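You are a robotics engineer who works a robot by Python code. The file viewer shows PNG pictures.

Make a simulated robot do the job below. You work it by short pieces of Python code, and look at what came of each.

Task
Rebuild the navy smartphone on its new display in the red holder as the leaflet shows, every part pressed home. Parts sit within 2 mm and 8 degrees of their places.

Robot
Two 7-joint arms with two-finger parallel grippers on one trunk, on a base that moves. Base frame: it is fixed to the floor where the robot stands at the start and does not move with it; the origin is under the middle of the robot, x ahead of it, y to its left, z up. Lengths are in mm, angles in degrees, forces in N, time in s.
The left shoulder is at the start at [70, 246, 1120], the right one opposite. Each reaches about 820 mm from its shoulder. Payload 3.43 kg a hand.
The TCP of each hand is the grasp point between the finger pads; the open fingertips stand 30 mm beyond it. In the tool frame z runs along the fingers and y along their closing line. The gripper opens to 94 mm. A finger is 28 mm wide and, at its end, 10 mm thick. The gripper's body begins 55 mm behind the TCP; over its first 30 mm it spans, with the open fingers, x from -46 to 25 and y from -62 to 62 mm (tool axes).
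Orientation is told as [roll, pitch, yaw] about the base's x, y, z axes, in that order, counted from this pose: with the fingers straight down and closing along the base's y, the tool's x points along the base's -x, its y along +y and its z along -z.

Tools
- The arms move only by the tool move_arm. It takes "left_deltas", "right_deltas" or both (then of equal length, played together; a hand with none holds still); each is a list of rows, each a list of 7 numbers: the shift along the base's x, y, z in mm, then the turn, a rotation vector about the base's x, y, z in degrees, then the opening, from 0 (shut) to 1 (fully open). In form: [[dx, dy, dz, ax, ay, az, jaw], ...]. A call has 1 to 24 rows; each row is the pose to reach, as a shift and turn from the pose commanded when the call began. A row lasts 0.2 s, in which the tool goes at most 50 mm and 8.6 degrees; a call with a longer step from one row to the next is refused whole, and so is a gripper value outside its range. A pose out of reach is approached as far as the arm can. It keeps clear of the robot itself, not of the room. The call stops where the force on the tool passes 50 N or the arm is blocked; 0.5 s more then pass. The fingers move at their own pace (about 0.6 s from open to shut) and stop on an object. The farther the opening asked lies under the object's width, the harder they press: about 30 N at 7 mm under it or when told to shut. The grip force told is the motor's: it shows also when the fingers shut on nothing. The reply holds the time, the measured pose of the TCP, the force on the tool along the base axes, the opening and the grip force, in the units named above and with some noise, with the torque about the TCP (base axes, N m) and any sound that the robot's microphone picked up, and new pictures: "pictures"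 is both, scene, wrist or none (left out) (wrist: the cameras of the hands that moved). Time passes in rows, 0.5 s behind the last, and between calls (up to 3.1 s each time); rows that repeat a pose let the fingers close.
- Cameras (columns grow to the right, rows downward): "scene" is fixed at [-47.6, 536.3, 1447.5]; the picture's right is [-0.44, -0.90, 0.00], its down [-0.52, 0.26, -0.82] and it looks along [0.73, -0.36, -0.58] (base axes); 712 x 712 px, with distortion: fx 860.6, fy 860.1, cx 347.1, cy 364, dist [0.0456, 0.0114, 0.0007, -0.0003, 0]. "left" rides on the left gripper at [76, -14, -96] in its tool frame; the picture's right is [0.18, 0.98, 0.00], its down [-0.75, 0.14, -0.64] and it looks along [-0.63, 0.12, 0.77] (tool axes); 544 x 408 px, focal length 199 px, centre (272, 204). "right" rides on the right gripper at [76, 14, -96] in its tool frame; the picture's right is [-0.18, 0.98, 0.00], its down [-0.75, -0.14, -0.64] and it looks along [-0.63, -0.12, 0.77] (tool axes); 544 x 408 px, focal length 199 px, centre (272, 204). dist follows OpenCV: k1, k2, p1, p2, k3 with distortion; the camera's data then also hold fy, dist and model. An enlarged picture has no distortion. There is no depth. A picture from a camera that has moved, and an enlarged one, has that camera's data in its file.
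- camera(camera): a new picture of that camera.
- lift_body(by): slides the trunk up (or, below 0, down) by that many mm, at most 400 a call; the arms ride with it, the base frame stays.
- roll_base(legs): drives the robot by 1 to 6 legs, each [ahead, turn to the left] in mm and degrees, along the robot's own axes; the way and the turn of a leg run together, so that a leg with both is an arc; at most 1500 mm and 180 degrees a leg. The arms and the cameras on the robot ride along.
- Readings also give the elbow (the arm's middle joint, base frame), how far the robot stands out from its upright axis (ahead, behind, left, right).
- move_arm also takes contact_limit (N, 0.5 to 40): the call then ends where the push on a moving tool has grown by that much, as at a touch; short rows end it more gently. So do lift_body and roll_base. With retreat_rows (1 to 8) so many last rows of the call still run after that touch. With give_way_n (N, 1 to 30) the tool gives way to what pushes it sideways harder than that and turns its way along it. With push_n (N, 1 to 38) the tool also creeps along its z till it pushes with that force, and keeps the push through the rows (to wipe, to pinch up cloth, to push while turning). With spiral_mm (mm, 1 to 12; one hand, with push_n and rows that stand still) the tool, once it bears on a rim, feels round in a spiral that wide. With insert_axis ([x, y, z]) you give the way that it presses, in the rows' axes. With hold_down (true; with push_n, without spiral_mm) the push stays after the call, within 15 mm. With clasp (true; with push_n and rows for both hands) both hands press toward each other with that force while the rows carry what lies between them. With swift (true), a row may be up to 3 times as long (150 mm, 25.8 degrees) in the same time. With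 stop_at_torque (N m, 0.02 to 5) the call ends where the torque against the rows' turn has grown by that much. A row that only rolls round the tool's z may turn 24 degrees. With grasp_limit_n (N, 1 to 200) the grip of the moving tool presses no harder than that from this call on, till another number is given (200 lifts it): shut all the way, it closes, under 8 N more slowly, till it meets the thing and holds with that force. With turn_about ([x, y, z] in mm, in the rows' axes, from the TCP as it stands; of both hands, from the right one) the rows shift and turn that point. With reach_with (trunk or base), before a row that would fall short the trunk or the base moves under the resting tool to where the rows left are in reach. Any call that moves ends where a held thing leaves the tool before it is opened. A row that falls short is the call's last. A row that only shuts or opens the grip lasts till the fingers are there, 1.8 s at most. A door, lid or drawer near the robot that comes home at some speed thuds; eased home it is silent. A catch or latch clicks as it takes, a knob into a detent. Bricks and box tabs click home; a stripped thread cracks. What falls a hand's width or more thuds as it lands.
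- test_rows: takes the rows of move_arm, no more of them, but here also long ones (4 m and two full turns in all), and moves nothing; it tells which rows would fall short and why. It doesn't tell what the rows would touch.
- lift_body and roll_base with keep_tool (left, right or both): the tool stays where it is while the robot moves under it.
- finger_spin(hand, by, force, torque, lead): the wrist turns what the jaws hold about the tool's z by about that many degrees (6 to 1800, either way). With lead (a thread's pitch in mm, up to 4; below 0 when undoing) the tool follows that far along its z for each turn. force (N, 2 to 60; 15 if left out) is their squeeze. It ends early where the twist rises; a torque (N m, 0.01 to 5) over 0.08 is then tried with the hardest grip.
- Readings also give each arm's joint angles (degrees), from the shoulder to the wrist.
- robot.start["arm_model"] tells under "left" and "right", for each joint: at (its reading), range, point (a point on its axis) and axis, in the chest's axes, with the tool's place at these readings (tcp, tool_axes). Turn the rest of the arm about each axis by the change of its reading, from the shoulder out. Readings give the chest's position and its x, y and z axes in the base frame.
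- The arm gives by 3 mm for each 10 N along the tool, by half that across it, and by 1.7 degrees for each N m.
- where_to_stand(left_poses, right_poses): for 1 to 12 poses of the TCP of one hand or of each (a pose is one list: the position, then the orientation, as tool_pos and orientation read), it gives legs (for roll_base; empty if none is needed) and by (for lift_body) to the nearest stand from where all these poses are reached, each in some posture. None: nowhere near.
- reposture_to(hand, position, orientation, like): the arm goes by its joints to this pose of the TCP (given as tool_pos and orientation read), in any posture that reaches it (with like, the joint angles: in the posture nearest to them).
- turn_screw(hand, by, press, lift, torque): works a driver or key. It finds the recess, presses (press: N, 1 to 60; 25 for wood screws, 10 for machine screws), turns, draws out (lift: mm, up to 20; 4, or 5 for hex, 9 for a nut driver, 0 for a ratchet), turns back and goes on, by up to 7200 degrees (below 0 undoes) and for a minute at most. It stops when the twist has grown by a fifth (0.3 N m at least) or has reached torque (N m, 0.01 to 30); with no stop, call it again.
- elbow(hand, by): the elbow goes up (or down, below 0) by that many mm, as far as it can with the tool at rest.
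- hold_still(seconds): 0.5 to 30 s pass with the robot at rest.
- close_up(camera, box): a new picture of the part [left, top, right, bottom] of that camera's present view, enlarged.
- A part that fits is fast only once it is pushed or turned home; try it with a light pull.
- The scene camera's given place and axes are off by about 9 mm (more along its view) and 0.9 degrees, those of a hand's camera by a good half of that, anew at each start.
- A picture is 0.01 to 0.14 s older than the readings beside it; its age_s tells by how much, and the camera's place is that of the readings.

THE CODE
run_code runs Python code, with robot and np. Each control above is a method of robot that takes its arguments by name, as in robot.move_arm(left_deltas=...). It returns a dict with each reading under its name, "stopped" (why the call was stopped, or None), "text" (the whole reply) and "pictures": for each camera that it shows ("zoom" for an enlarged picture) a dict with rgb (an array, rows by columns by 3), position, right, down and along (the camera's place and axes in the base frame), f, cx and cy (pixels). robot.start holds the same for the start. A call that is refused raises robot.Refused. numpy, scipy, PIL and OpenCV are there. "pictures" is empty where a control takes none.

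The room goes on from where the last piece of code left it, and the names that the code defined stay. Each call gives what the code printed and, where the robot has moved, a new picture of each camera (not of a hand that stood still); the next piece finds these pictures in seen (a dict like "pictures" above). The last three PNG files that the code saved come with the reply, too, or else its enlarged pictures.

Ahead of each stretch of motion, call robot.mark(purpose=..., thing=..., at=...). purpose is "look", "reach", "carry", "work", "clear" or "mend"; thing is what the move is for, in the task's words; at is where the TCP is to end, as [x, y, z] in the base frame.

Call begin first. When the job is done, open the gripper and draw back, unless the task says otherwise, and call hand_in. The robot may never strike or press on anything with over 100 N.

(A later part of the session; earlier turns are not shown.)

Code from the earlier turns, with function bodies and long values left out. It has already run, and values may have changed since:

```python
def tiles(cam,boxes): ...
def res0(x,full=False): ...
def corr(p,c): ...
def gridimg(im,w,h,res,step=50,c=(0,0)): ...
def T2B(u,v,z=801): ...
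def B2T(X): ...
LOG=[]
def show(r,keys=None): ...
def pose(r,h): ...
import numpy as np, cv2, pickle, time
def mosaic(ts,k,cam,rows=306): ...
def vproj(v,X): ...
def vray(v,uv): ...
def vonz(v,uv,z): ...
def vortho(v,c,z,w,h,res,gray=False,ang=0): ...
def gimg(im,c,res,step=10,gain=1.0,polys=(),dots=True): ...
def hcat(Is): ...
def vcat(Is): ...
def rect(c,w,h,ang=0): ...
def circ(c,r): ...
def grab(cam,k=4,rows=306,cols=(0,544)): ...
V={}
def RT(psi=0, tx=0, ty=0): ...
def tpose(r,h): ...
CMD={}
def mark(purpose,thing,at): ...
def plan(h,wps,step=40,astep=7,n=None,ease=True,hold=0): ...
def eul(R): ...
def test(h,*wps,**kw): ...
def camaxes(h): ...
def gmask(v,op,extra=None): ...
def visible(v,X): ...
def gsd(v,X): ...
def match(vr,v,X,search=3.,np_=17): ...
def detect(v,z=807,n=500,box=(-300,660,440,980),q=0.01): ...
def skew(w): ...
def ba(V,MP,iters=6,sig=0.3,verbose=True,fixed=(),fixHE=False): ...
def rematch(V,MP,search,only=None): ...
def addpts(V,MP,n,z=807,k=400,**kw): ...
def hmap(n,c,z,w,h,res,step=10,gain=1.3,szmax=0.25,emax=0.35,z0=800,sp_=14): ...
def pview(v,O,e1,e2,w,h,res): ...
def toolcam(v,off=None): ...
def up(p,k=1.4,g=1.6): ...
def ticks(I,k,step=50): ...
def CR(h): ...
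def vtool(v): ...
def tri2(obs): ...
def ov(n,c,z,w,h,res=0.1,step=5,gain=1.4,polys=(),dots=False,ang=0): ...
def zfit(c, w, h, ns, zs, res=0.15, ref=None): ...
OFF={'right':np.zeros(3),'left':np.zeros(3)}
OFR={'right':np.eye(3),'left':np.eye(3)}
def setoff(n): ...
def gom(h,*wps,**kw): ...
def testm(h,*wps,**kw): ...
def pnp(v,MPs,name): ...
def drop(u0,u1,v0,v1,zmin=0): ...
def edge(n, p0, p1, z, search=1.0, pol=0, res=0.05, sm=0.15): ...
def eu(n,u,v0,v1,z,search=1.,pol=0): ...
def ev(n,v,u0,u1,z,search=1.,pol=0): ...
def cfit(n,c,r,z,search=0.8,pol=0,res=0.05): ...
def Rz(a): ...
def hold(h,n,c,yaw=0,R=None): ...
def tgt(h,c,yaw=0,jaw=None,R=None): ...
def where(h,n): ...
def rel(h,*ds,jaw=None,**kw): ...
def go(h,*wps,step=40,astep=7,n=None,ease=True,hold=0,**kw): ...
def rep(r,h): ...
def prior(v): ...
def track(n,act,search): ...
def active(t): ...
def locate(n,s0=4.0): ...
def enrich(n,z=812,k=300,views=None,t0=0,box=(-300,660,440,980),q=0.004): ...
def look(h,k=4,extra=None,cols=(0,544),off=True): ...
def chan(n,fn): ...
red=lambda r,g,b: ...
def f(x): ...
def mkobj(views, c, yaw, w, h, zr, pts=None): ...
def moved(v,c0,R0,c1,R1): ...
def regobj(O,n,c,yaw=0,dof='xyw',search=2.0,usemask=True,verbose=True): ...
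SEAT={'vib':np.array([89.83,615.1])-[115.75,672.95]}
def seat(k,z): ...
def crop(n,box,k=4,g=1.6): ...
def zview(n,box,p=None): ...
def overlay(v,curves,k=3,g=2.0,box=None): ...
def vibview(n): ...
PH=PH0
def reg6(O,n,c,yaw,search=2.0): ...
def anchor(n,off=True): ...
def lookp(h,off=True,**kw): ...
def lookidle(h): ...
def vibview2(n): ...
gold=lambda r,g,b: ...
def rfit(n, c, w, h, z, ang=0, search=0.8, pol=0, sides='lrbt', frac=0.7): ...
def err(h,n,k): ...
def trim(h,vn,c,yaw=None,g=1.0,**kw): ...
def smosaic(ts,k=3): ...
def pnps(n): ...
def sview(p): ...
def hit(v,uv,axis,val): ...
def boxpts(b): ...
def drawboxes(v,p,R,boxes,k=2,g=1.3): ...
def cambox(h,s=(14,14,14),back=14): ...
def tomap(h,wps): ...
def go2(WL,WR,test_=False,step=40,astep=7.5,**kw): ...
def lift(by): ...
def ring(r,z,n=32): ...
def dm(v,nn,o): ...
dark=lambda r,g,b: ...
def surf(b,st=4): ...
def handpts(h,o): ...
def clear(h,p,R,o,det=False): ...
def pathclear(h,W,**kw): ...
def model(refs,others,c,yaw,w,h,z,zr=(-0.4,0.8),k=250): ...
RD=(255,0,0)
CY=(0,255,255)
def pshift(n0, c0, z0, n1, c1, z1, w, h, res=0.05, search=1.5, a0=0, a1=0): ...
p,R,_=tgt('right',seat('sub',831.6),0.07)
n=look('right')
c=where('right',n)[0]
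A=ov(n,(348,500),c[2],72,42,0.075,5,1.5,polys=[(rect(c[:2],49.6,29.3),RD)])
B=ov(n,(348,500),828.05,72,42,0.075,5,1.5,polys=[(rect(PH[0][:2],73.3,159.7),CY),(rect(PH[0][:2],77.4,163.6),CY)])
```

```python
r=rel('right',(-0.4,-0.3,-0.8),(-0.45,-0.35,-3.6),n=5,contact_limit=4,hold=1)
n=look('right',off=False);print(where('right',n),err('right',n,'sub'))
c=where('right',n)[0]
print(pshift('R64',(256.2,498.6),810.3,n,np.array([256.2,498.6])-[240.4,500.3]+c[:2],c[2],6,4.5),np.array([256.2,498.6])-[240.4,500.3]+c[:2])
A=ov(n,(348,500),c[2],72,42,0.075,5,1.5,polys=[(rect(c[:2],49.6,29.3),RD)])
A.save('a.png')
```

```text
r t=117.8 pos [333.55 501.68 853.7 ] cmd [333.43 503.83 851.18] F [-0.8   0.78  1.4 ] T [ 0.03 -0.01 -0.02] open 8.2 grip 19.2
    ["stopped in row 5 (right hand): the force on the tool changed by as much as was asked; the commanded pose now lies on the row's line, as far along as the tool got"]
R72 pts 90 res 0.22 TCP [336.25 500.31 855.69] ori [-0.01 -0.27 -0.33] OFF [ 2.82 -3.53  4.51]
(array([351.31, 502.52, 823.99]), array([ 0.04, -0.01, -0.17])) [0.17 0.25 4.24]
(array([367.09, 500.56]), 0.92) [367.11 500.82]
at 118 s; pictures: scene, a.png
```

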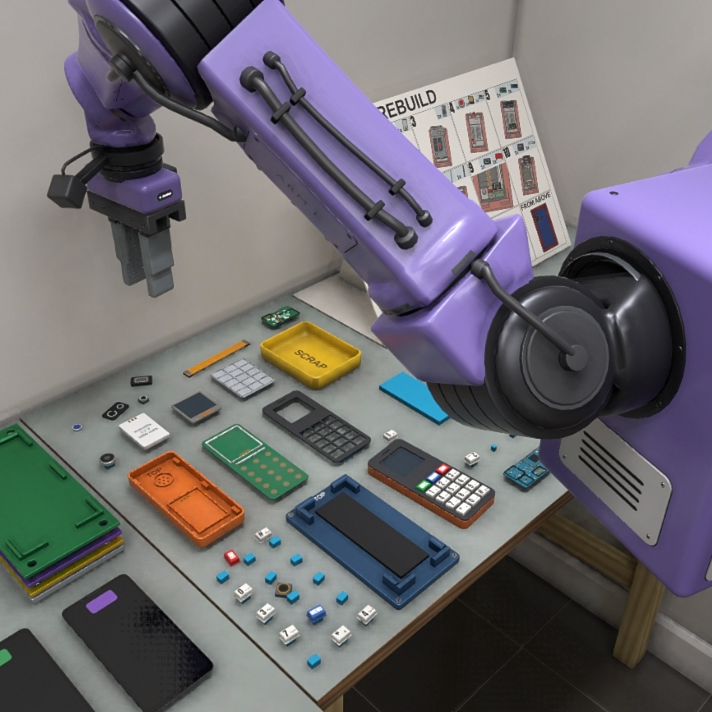

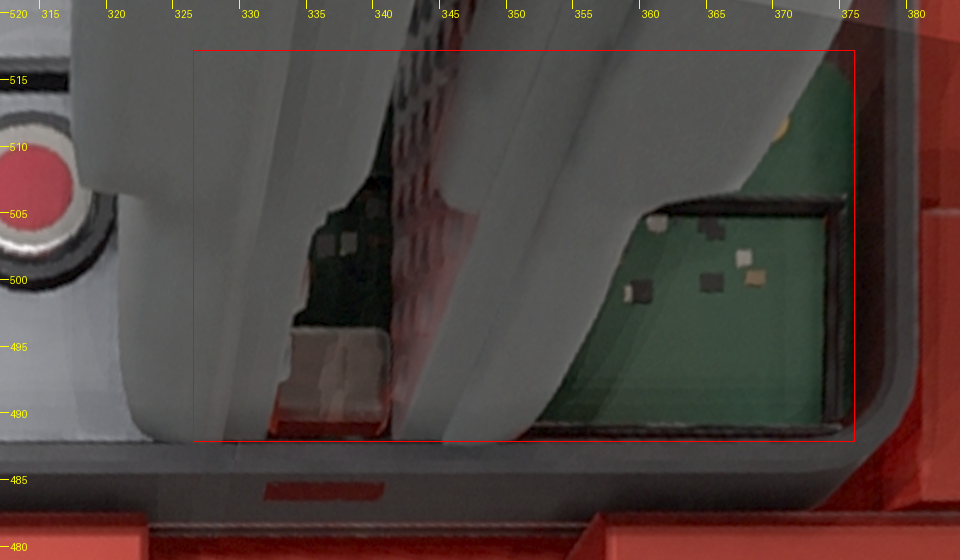

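```python
for a in('R69','R70','R71','R72'):
    c=where('right',a)[0];yw=where('right',a)[1][2];c0=where('right','R68')[0];y0=where('right','R68')[1][2];out=[]
    for q,w,h in(((15.8,-1.6),6,4.5),((-13.6,0.2),3.6,3),((8.8,-3.2),3,2.6),((22.6,2.9),3,2.5),((-13.5,-6.3),5,2),((23,11.5),3,4)):
        P0=c0[:2]+Rz(y0)[:2,:2]@q;P=c[:2]+Rz(yw)[:2,:2]@q
        X,s=pshift('R68',P0,c0[2],a,P,c[2],w,h,search=0.8);out.append((np.round(X-P,2).tolist(),s))
    print(a,out)
hcat([crop('R71',(200,140,310,205),2.2),crop('R72',(200,140,310,205),2.2)]).save('a.png')
```

```text
R69 [([-0.06, -0.1], 0.96), ([-0.04, -0.04], 0.92), ([-0.06, -0.12], 0.96), ([-0.06, -0.11], 0.98), ([0.02, 0.02], 0.98), ([-0.57, -0.8], 0.74)]
R70 [([0.2, 0.22], 0.96), ([0.07, -0.02], 0.88), ([0.13, 0.11], 0.97), ([0.27, 0.3], 0.98), ([-0.03, -0.07], 0.97), ([-0.2, -0.19], 0.73)]
R71 [([0.14, 0.18], 0.96), ([0.05, -0.02], 0.88), ([0.08, 0.06], 0.95), ([0.16, 0.22], 0.94), ([0.03, -0.08], 0.98), ([-0.16, -0.22], 0.63)]
R72 [([-0.01, -0.16], 0.96), ([0.05, -0.02], 0.91), ([0.0, -0.18], 0.97), ([0.04, -0.15], 0.88), ([-0.05, -0.1], 0.98), ([-0.34, -0.56], 0.53)]
at 118 s; pictures: a.png
```

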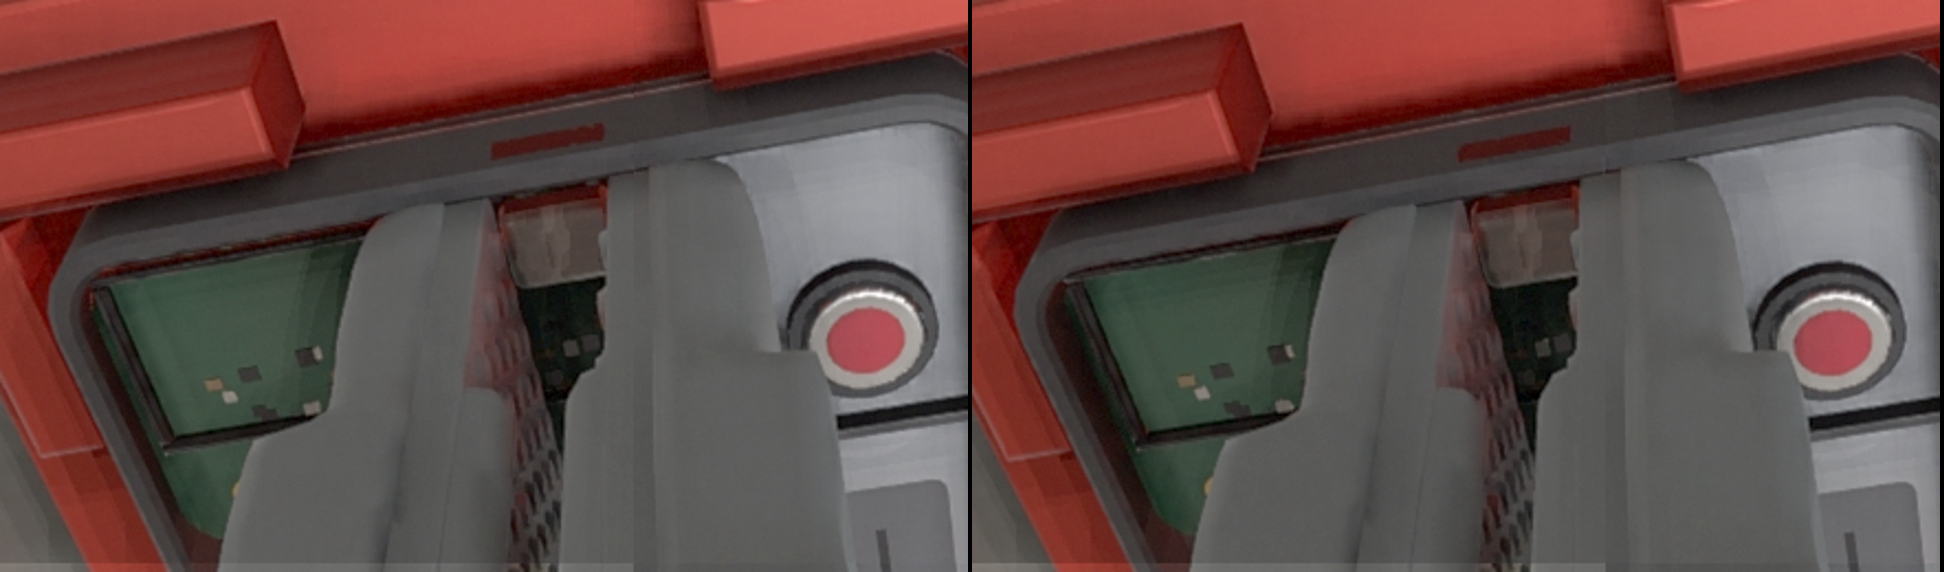

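```python
mark('clear','green sub board',vtool(V['R72'])[0])
r=go('right',(CMD['right']['p'],None,12),n=3,ease=False)
n=look('right',off=False)
for z in(821.7,):
    for q,w,h in(((15.8,-1.7),6,4.5),((-13.6,-0.5),4.4,5)):
        X,s=pshift('R64',np.array([240.4,500.3])+q,810.35,n,np.array([351.2,502.25])+q,z,w,h);print(z,X-q,s)
A=ov(n,(348,500),821.7,72,42,0.075,5,1.5,polys=[(rect((351.15,502.25),49.6,29.3),RD)])
A.save('a.png')
```

```text
r t=118.9 pos [333.58 501.78 853.7 ] cmd [333.43 503.83 851.18] F [-0.19  0.06 -0.1 ] T [ 0.02 -0.03  0.  ] open 12.0 grip 0.0
R73 pts 81 res 0.22 TCP [336.25 500.43 855.6 ] ori [-0.15  0.05 -0.32] OFF [ 2.82 -3.41  4.43]
821.7 [351.51 502.76] 0.88
821.7 [351.32 503.3 ] 0.87
at 119 s; pictures: scene, right, a.png
```

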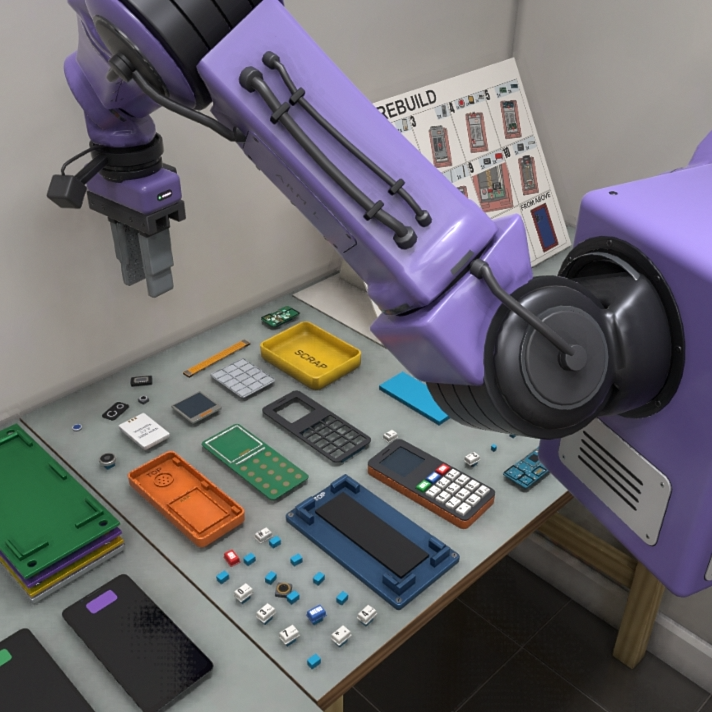

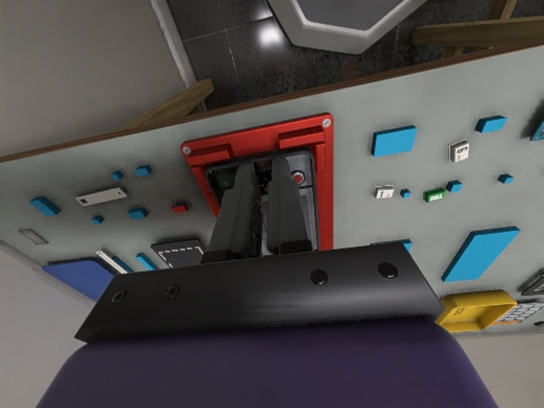

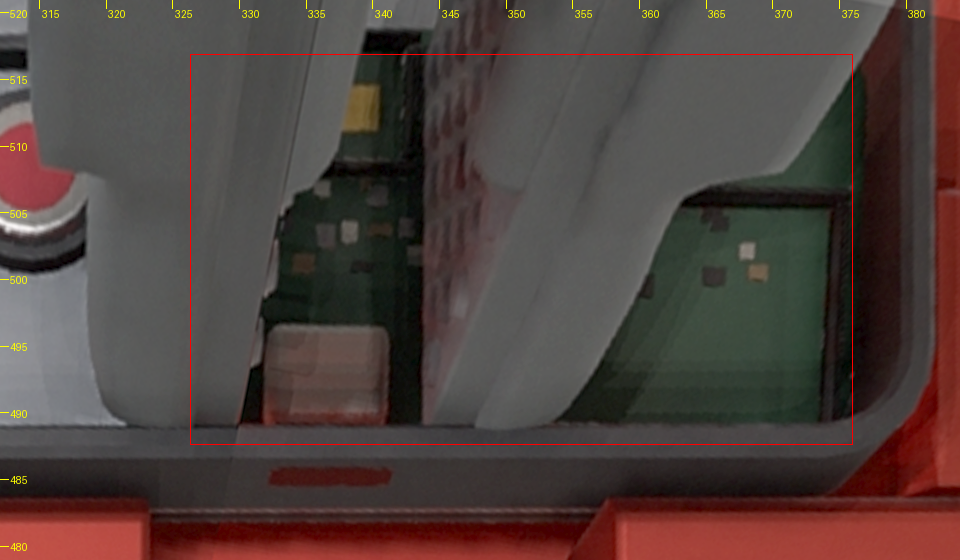

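```python
n='R73';c0=np.array([240.4,500.3]);c1=np.array([351.2,502.25])
F=[((15.8,-1.7),6,4.5,'R65'),((-13.6,-0.5),4.4,5,'R65'),((-11.6,9),2.4,5,'R65'),((-15.5,-1.8),4,3,'R65'),((22.3,2.6),3.5,3,'R65'),((14,1.3),3,2.4,'R65')]
Q=[];U=[]
for q,w,h,a in F:
    X,s=pshift(a,c0+q+[0.18,-0.04],810.35,n,c1+q+[0.2,0.7],821.7,w,h,search=1.2);print(q,X-q,s);Q.append(q);U.append(X)
print('rim right inner',[round(eu(n,374,v,v+3,821.7,0.8,-1),2) for v in(490,494,498,501.5)],[round(eu('R65',263.1,v,v+3,810.35,0.8,-1),2) for v in(488,492,496,499.5)])
print('rim far inner',[round(ev(n,505.3,u,u+2,821.7,0.8,-1),2) for u in(363,368,371.5)],[round(ev('R65',502.9,u,u+2,810.35,0.8,-1),2) for u in(257,260)])
print(V[n]['o'])
ov(n,(340,512),821.7,24,20,0.03,2,2.2).save('a.png')
```

```text
(15.8, -1.7) [351.54 502.8 ] 0.92
(-13.6, -0.5) [351.34 503.31] 0.9
(-11.6, 9) [351.59 503.95] 0.93
(-15.5, -1.8) [351.29 503.19] 0.81
(22.3, 2.6) [351.85 503.  ] 0.92
(14, 1.3) [350.2  504.11] 0.6
rim right inner [np.float32(374.49), np.float32(373.73), np.float32(373.92), np.float32(374.07)] [np.float32(263.02), np.float32(263.03), np.float32(263.03), np.float32(263.05)]
rim far inner [np.float32(505.38), np.float32(505.3), np.float32(505.27)] [np.float32(502.56), np.float32(502.56)]
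[317.56 425.17 948.02]
at 119 s; pictures: a.png
```

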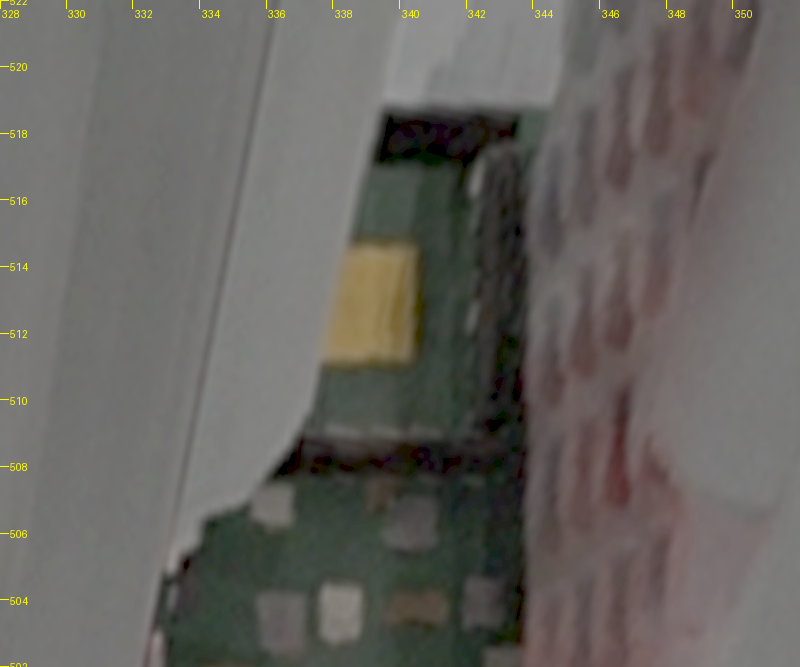

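```python
mark('work','green sub board',vtool(V['R73'])[0]+[0,1.6,-3])
r=rel('right',(0,3.0,0.1),(0,3.0,-1.4),(0,1.7,-1.9),(0,1.6,-3.8),n=8,ease=False,hold=1)
n=look('right',off=False)
def subchk(n,z=821.7):
    for q,w,h,a in F[:5]:
        X,s=pshift(a,c0+q+[0.18,-0.04],810.35,n,c1+q+[0.1,0.4],z,w,h,search=1.4);print(q,X-q,s)
subchk(n)
ov(n,(348,502),821.7,72,42,0.075,5,1.8,polys=[(rect((351.15,502.25),49.6,29.3),RD)]).save('a.png')
```

```text
r t=120.8 pos [333.44 504.24 853.9 ] cmd [333.43 505.43 847.38] F [-0.88 -0.13  8.  ] T [ 0.1  -0.   -0.01] open 12.0 grip 0.0
R74 pts 87 res 0.25 TCP [335.81 501.84 855.2 ] ori [ 0.13  0.08 -0.24] OFF [ 2.38 -3.59  7.82]
(15.8, -1.7) [351.45 502.95] 0.91
(-13.6, -0.5) [351.34 503.48] 0.87
(-11.6, 9) [351.66 504.05] 0.9
(-15.5, -1.8) [351.25 503.43] 0.92
(22.3, 2.6) [351.58 503.15] 0.86
at 121 s; pictures: scene, a.png
```

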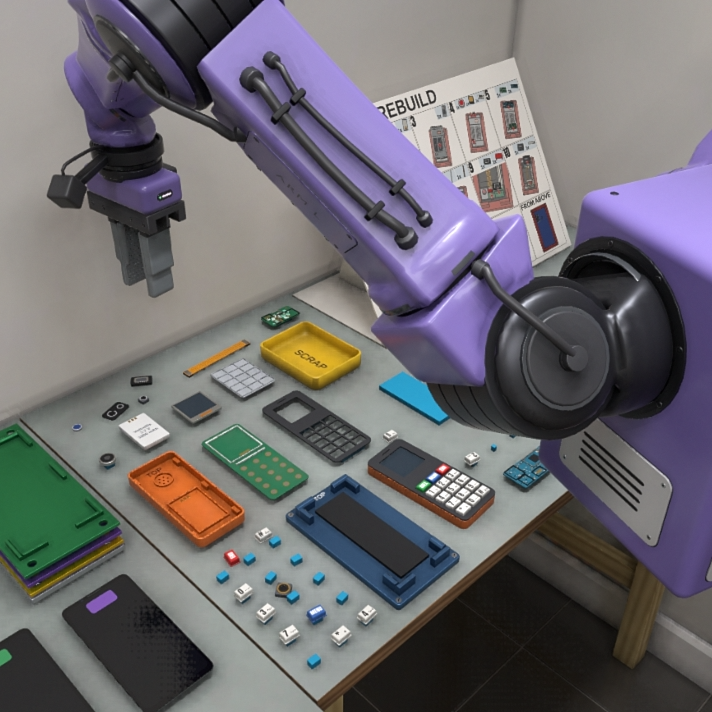

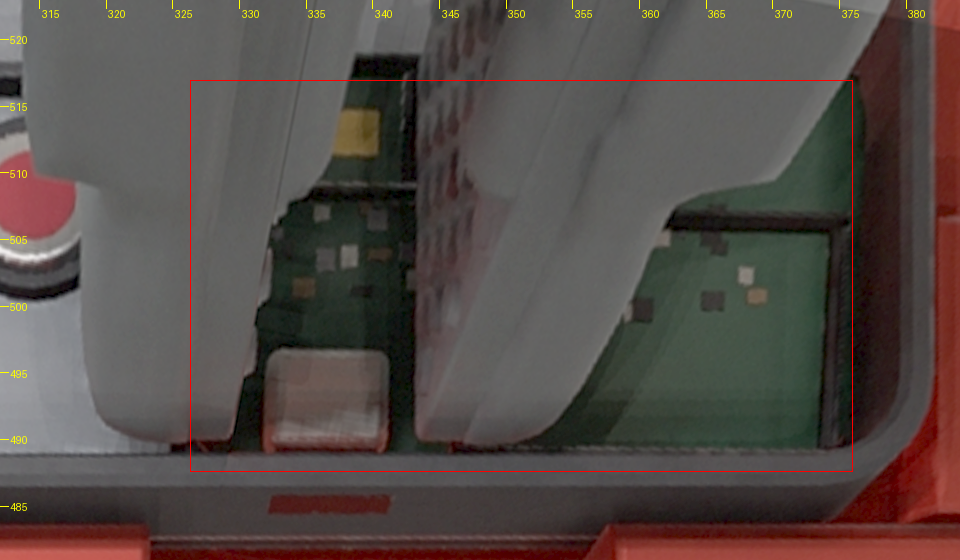

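```python
r=rel('right',(0,-1.7,0),n=3,ease=False,hold=1)
n=look('right',off=False);subchk(n)
ov(n,(348,502),821.7,72,42,0.075,5,1.8,polys=[(rect((351.15,502.25),49.6,29.3),RD)]).save('a.png')
```

```text
r t=121.7 pos [333.16 504.02 853.9 ] cmd [333.43 503.73 847.38] F [0.68 2.72 7.9 ] T [0.22 0.03 0.01] open 12.1 grip 0.1
R75 pts 92 res 0.25 TCP [335.56 501.66 855.13] ori [ 0.28 -0.27 -0.19] OFF [ 2.13 -2.08  7.75]
(15.8, -1.7) [351.45 502.96] 0.9
(-13.6, -0.5) [351.36 503.46] 0.88
(-11.6, 9) [351.66 504.05] 0.91
(-15.5, -1.8) [351.21 503.44] 0.87
(22.3, 2.6) [351.61 503.14] 0.83
at 122 s; pictures: scene, a.png
```

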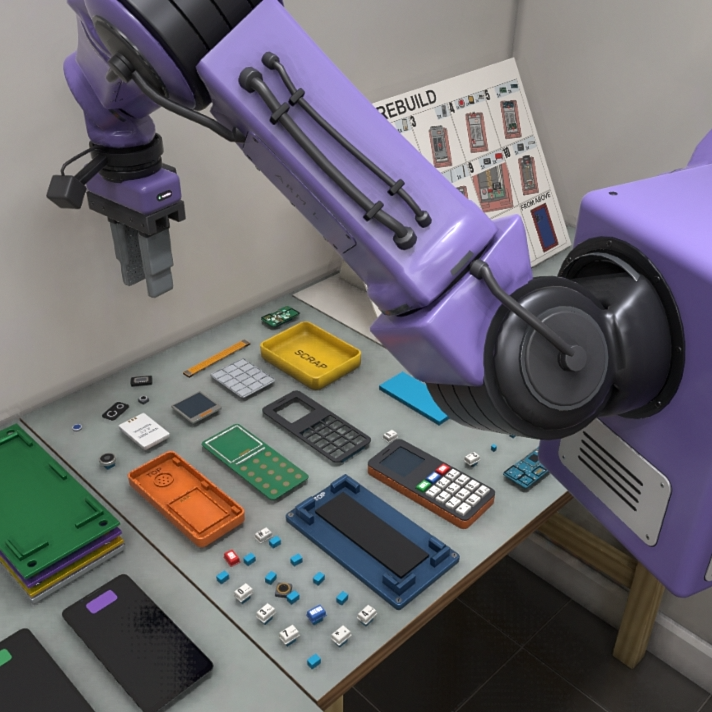

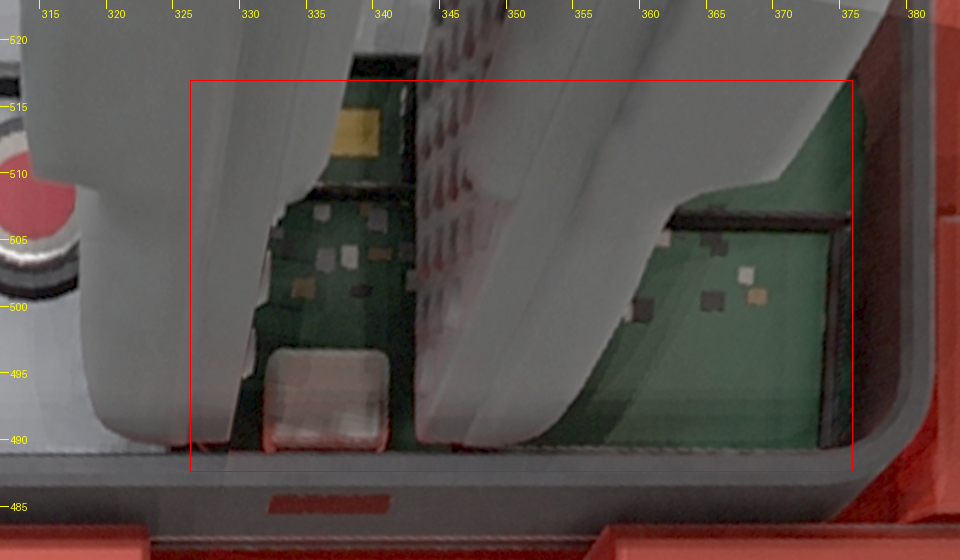

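```python
r=rel('right',(0,-1.3,0.9),n=3,ease=False,hold=1)
n=look('right',off=False);subchk(n)
ov(n,(348,502),821.7,72,42,0.075,5,1.8,polys=[(rect((351.15,502.25),49.6,29.3),RD)]).save('a.png')
```

```text
r t=122.6 pos [333.2  502.22 852.9 ] cmd [333.43 502.43 848.28] F [-0.95  3.88  5.6 ] T [ 0.2  -0.02  0.02] open 12.0 grip 0.1
R76 pts 90 res 0.26 TCP [335.56 500.18 855.17] ori [ 0.37 -0.22 -0.2 ] OFF [ 2.13 -2.25  6.9 ]
(15.8, -1.7) [351.45 502.95] 0.92
(-13.6, -0.5) [351.35 503.43] 0.88
(-11.6, 9) [351.64 504.05] 0.9
(-15.5, -1.8) [351.25 503.38] 0.82
(22.3, 2.6) [351.52 503.2 ] 0.85
at 123 s; pictures: scene, a.png
```

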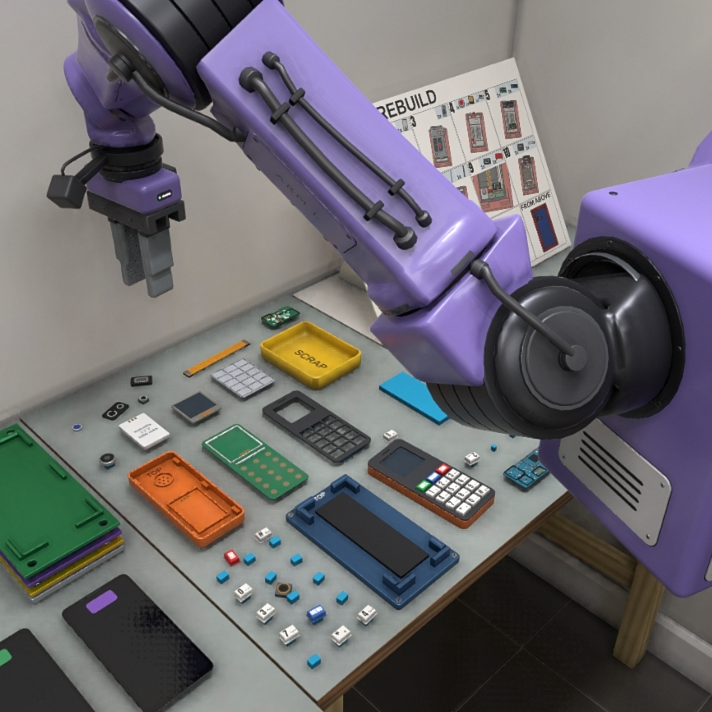

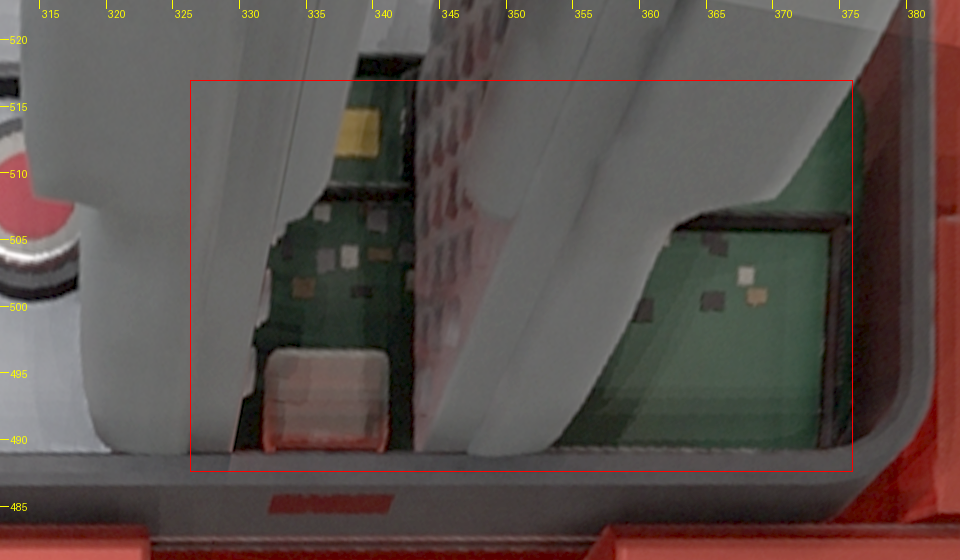

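```python
OFF['right']=np.array([2.7,-3.55,4.5]);OFR['right']=Rz(-0.1)@OFR['right'] if False else OFR['right']
R=RT(0)
mark('mend','green sub board',(341,534.5,853.8))
r=gom('right',((336,503,858.8),R,12),((340,526,859.5),R,3),((341,534.5,857.5),R,0),((341,534.5,854.2),R,0),step=12,hold=1)
n=lookp('right');subchk(n)
ov(n,(348,505),821.7,72,42,0.075,5,1.6,polys=[(rect((351.15,502.25),49.6,29.3),RD)]).save('a.png')
```

```text
r t=124.1 pos [336.94 535.07 851.2 ] cmd [338.3  538.05 849.7 ] F [0.15 0.79 0.6 ] T [0.03 0.01 0.03] open 0.4 grip 0.1
R77 pts 103 res 0.15 TCP [340.64 533.9  853.46] ori [-0.09  0.13  0.29] OFF [ 2.34 -4.15  3.76]
reg6: few 4
(15.8, -1.7) [351.5  502.84] 0.91
(-13.6, -0.5) [351.32 503.27] 0.96
(-11.6, 9) [351.58 503.71] 0.97
(-15.5, -1.8) [351.27 503.29] 0.91
(22.3, 2.6) [351.79 502.98] 0.82
at 124 s; pictures: scene, right, a.png
```

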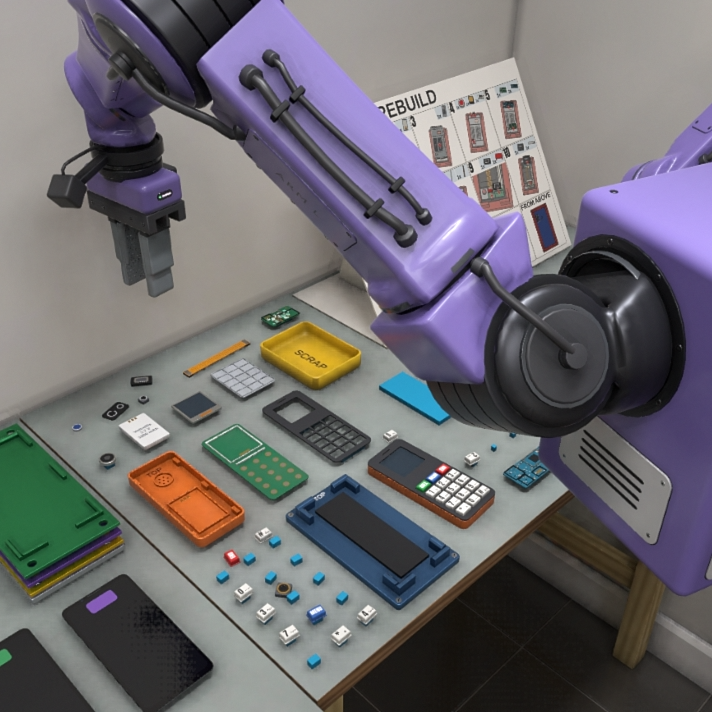

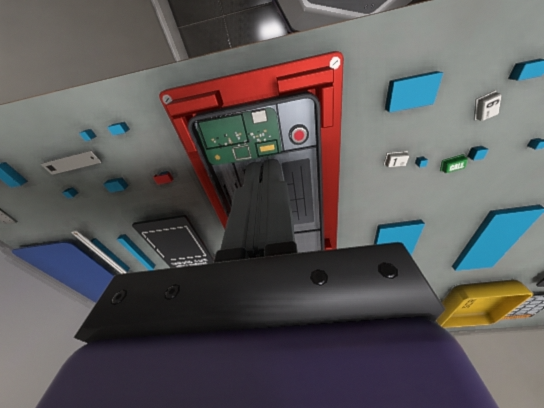

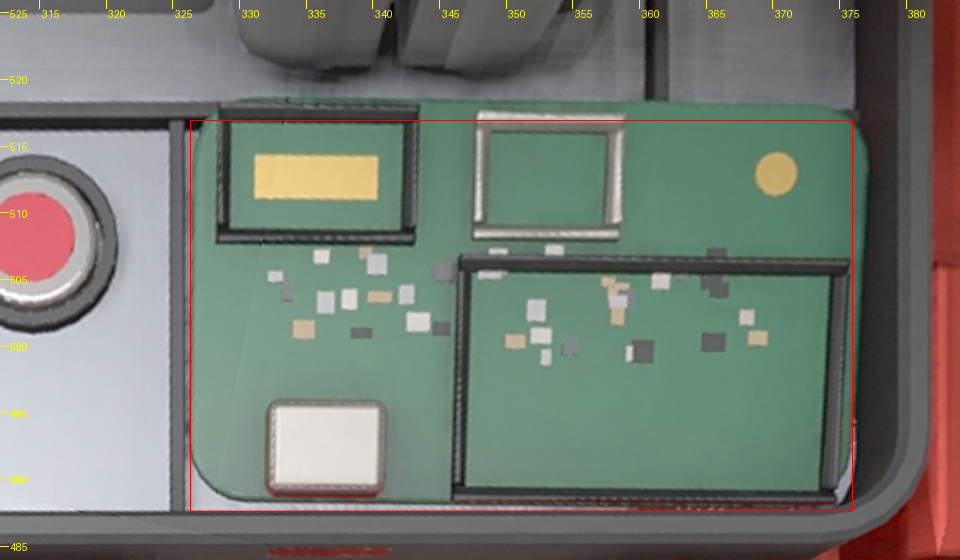

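```python
r=rel('right',(0.3,-4.0,0),n=4,ease=False,hold=1,contact_limit=5)
n=look('right',off=False);subchk(n)
ov(n,(348,505),821.7,72,42,0.075,5,1.6,polys=[(rect((351.15,502.25),49.6,29.3),RD)]).save('a.png')
```

```text
r t=125.3 pos [338.09 532.48 851.6 ] cmd [338.6  534.05 849.7 ] F [ 0.38  0.19 -0.1 ] T [-0.02  0.02 -0.03] open 0.4 grip 0.1
R78 pts 107 res 0.17 TCP [341.05 530.53 854.08] ori [0.03 0.14 0.31] OFF [ 2.45 -3.52  4.38]
(15.8, -1.7) [351.02 501.86] 0.9
(-13.6, -0.5) [351.14 501.85] 0.95
(-11.6, 9) [351.11 501.86] 0.93
(-15.5, -1.8) [351.13 501.87] 0.93
(22.3, 2.6) [351.07 501.88] 0.86
at 125 s; pictures: scene, right, a.png
```

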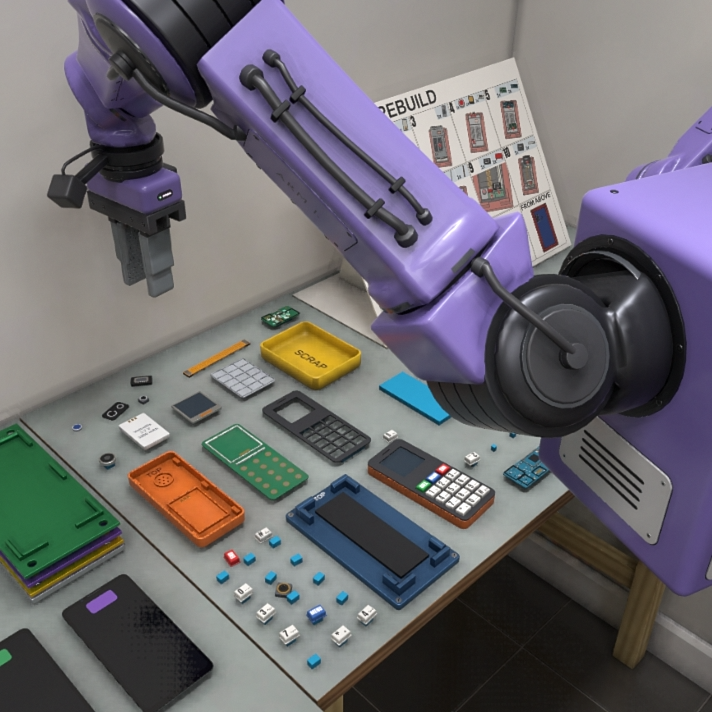

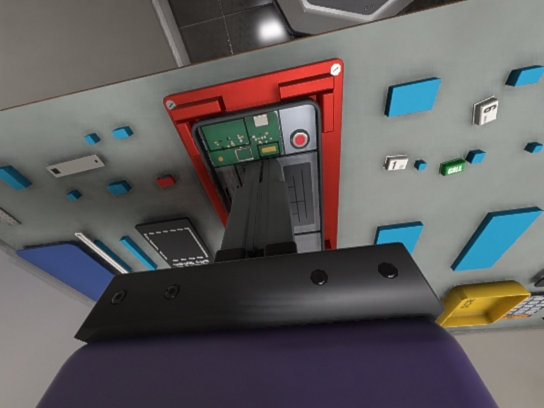

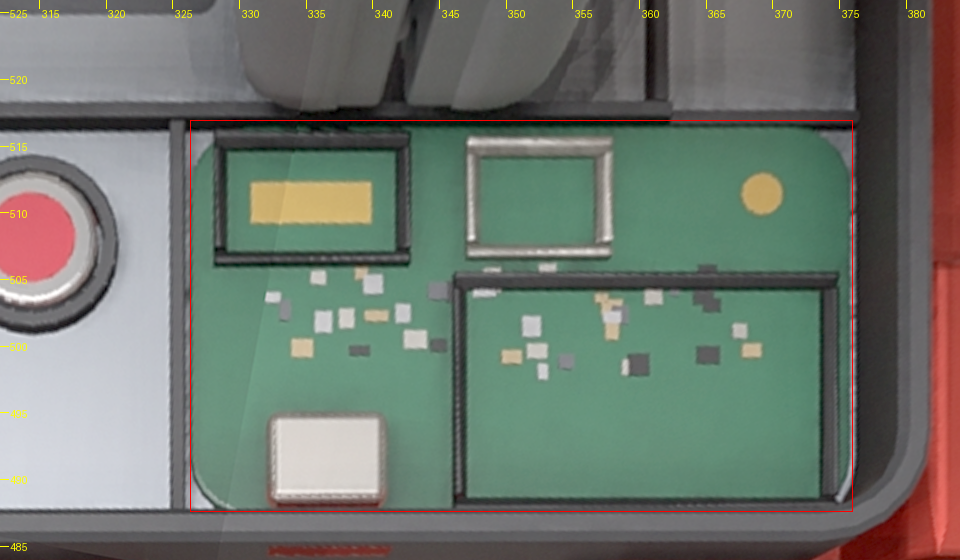

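```python
SEAT['sub']=np.array([351.1,501.9])-PH[0][:2]-[0.08,0]
mark('work','green sub board',(353.5,503.5,853.3))
r=gom('right',((343,526,857.5),RT(0),0),((353.5,505,857),RT(0),0),((353.5,503.7,854),RT(0),0),step=12)
r=rel('right',(0,0,-7.0),n=5,ease=False,hold=2)
n=look('right',off=False)
```

```text
r t=126.6 pos [349.47 505.03 851.1 ] cmd [351.16 507.85 850.24] F [-0.38  0.44  0.  ] T [ 0.03 -0.01 -0.04] open 0.4 grip 0.1
r t=128.0 pos [349.87 505.31 849.4 ] cmd [351.16 507.85 843.24] F [ 1.87 -1.03 15.1 ] T [ 0.03 -0.02 -0.04] open 0.4 grip 0.1
R79 pts 90 res 0.30 TCP [353.68 503.72 852.7 ] ori [ 0.28 -0.02 -0.22] OFF [ 2.52 -4.13  9.46]
at 128 s; pictures: scene, right, 1288_zoom.png, 1289_zoom.png, 1290_zoom.png
```

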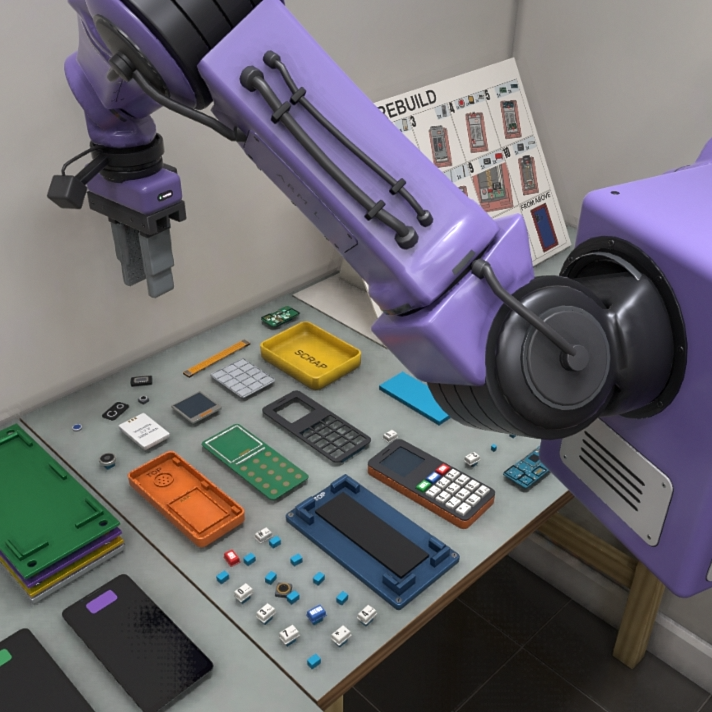

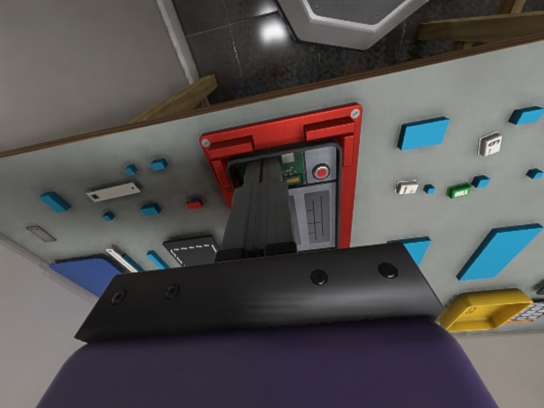

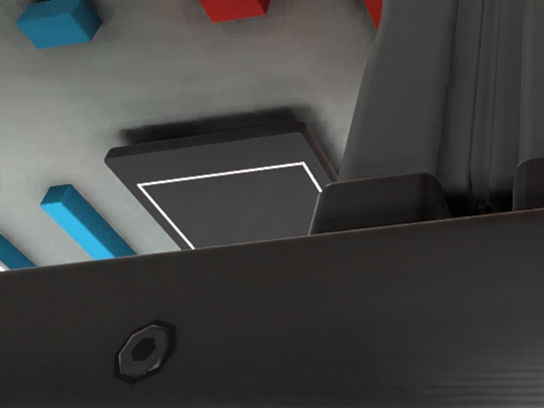

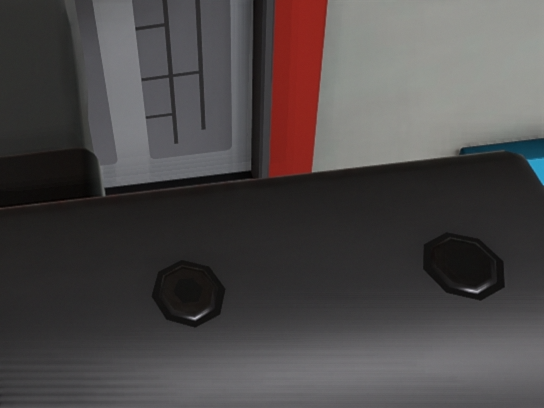

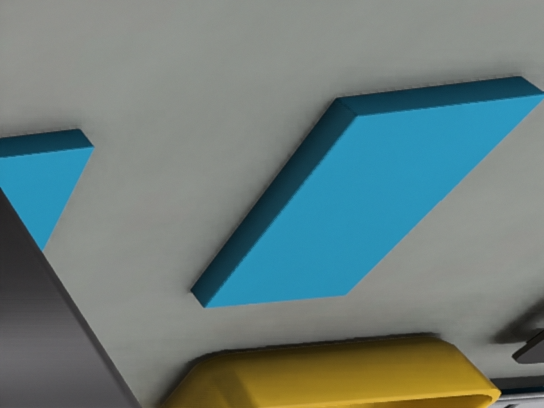

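```python
subchk('R79')
print(LOG[-1]['text'])
print([ (i,[l for l in r['text'].split('\n') if 'sound' in l or 'heard' in l or 'snap' in l]) for i,r in enumerate(LOG) if 'snap' in r['text'] or 'heard' in r['text'] or 'sound' in r['text']])
A=ov('R68',(110.25,501.75),810.2,84,44,0.09,5,1.4,polys=[(rect((110.25,501.75),71.6,30.7),RD)])
B=ov('R64',(340,622),821.6,84,56,0.09,5,1.4,polys=[(rect((340.1,617.05),71.6,30.7),RD)])
hcat([A,B]).save('a.png')
cand=[k for k in V if 'img' in V[k] and 'o' in V[k] and visible(V[k],np.array([[340.,617,820],[310,605,820],[370,630,820]])).all()]
print([(k,np.round(V[k]['o'])) for k in cand])
cand=[k for k in V if 'img' in V[k] and 'o' in V[k] and visible(V[k],np.array([[110.,501,810],[80,490,810],[140,515,810]])).all()]
print([(k,np.round(V[k]['o'])) for k in cand])
```

```text
(15.8, -1.7) [352.64 501.76] 0.16
(-13.6, -0.5) [351.13 501.66] 0.95
(-11.6, 9) [351.03 501.59] 0.89
(-15.5, -1.8) [351.13 501.68] 0.95
(22.3, 2.6) [351.94 501.85] 0.66
time_s: 128.0
left_tool_pos: [792.2, 382.1, 998.6]
left_orientation: [-0.1, -0.1, -65.1]
left_contact_force: [0.3, -0.3, 0.3]
left_mean force: [0.19, -0.01, 0.43]
left_ft_torque: [0.02, 0.0, 0.01]
left_opening: 30.1
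left_grip_force: 0.0
left_joint angles: [148.6, 32.0, 6.8, 89.1, -14.0, -74.3, -38.6]
left_elbow: [483.9, 398.1, 1315.8]
right_tool_pos: [588.7, -176.6, 849.4]
right_orientation: [-0.1, -0.3, 17.8]
right_contact_force: [-0.4, -2.1, 15.1]
right_mean force: [-0.75, -3.04, 15.55]
right_ft_torque: [-0.01, -0.04, -0.04]
right_opening: 0.4
right_grip_force: 0.1
right_joint angles: [139.1, 30.5, 24.4, 138.6, -69.3, -45.1, 73.1]
right_elbow: [518.4, -381.0, 1297.4]
right joints allow a turn about the tool's z of: [200.0, -250.0]
trunk travel left (down, up): [-701.0, 139.0]
robot x, y, heading: [260.1, 0.0, 0.1]
stands out: [588.0, 272.0, 473.0, 456.0]
chest position: [260.5, -1.0, 1123.0]
chest axes: [[1.0, 0.002, 0.001], [-0.002, 1.0, -0.0002], [-0.001, 0.0002, 1.0]]
[(17, ['heard: snap'])]
[('L0', array([-106.,  501., 1220.])), ('R2', array([ 393.,  530., 1145.])), ('R3', array([ 289.,  511., 1030.])), ('R4', array([203., 598., 961.])), ('R5', array([203., 598., 929.])), ('R6', array([203., 599., 928.])), ('R23', array([398., 488., 956.])), ('R24', array([397., 491., 945.])), ('R25', array([398., 490., 945.])), ('R26', array([398., 490., 945.])), ('R27', array([397., 489., 945.])), ('R28', array([396., 489., 945.])), ('R29', array([396., 489., 945.])), ('R30', array([397., 489., 946.])), ('R31', array([398., 489., 945.])), ('R32', array([397., 490., 945.])), ('R33', array([396., 490., 945.])), ('R34', array([396., 489., 945.])), ('R35', array([397., 490., 948.])), ('R36', array([397., 490., 945.])), ('R37', array([397., 490., 945.])), ('R38', array([397., 489., 945.])), ('R39', array([325., 471., 974.])), ('R40', array([ 87., 469., 950.]))]
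[('R0', array([ 312.,  280., 1145.])), ('L0', array([-106.,  501., 1220.])), ('R40', array([ 87., 469., 950.])), ('R41', array([ 88., 469., 934.])), ('R42', array([ 88., 469., 934.])), ('R65', array([209., 425., 950.])), ('R67', array([206., 422., 934.])), ('R68', array([206., 422., 938.]))]
at 128 s; pictures: a.png
```

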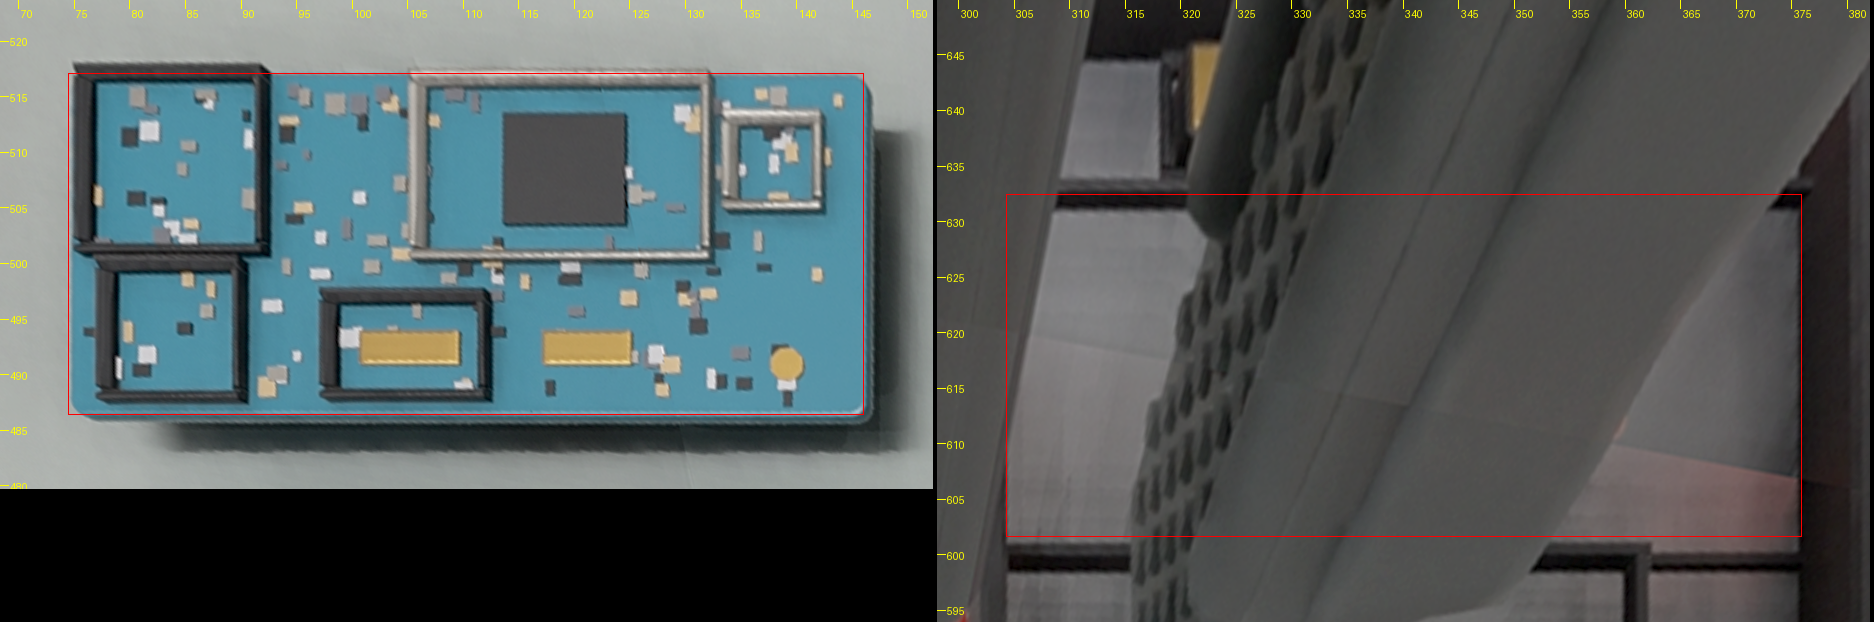

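```python
OFF['right']=np.array([2.55,-3.7,4.35])
mark('work','green sub board',(336.4,502.3,853.4))
r=gom('right',((353.3,503.6,857.3),RT(0),4),((338,502.5,858),RT(0),13),((336.4,502.3,856.3),RT(0),13),((336.4,502.3,853.4),RT(0),13),step=10,hold=1)
n=look('right');subchk(n)
ov(n,(348,502),821.7,72,42,0.075,5,1.6,polys=[(rect((351.1,501.9),49.6,29.3),RD)]).save('a.png')
```

```text
r t=129.6 pos [333.44 503.61 851.6 ] cmd [333.85 506.   849.05] F [-0.13 -0.06  0.2 ] T [0.06 0.03 0.01] open 12.8 grip 0.0
R80 pts 81 res 0.29 TCP [336.77 502.11 853.49] ori [-0.19  0.04 -0.24] OFF [ 2.92 -3.89  4.44]
(15.8, -1.7) [350.66 501.63] 0.9
(-13.6, -0.5) [350.73 501.59] 0.94
(-11.6, 9) [350.8  501.53] 0.95
(-15.5, -1.8) [350.71 501.6 ] 0.87
(22.3, 2.6) [350.71 501.67] 0.82
at 130 s; pictures: scene, right, a.png
```

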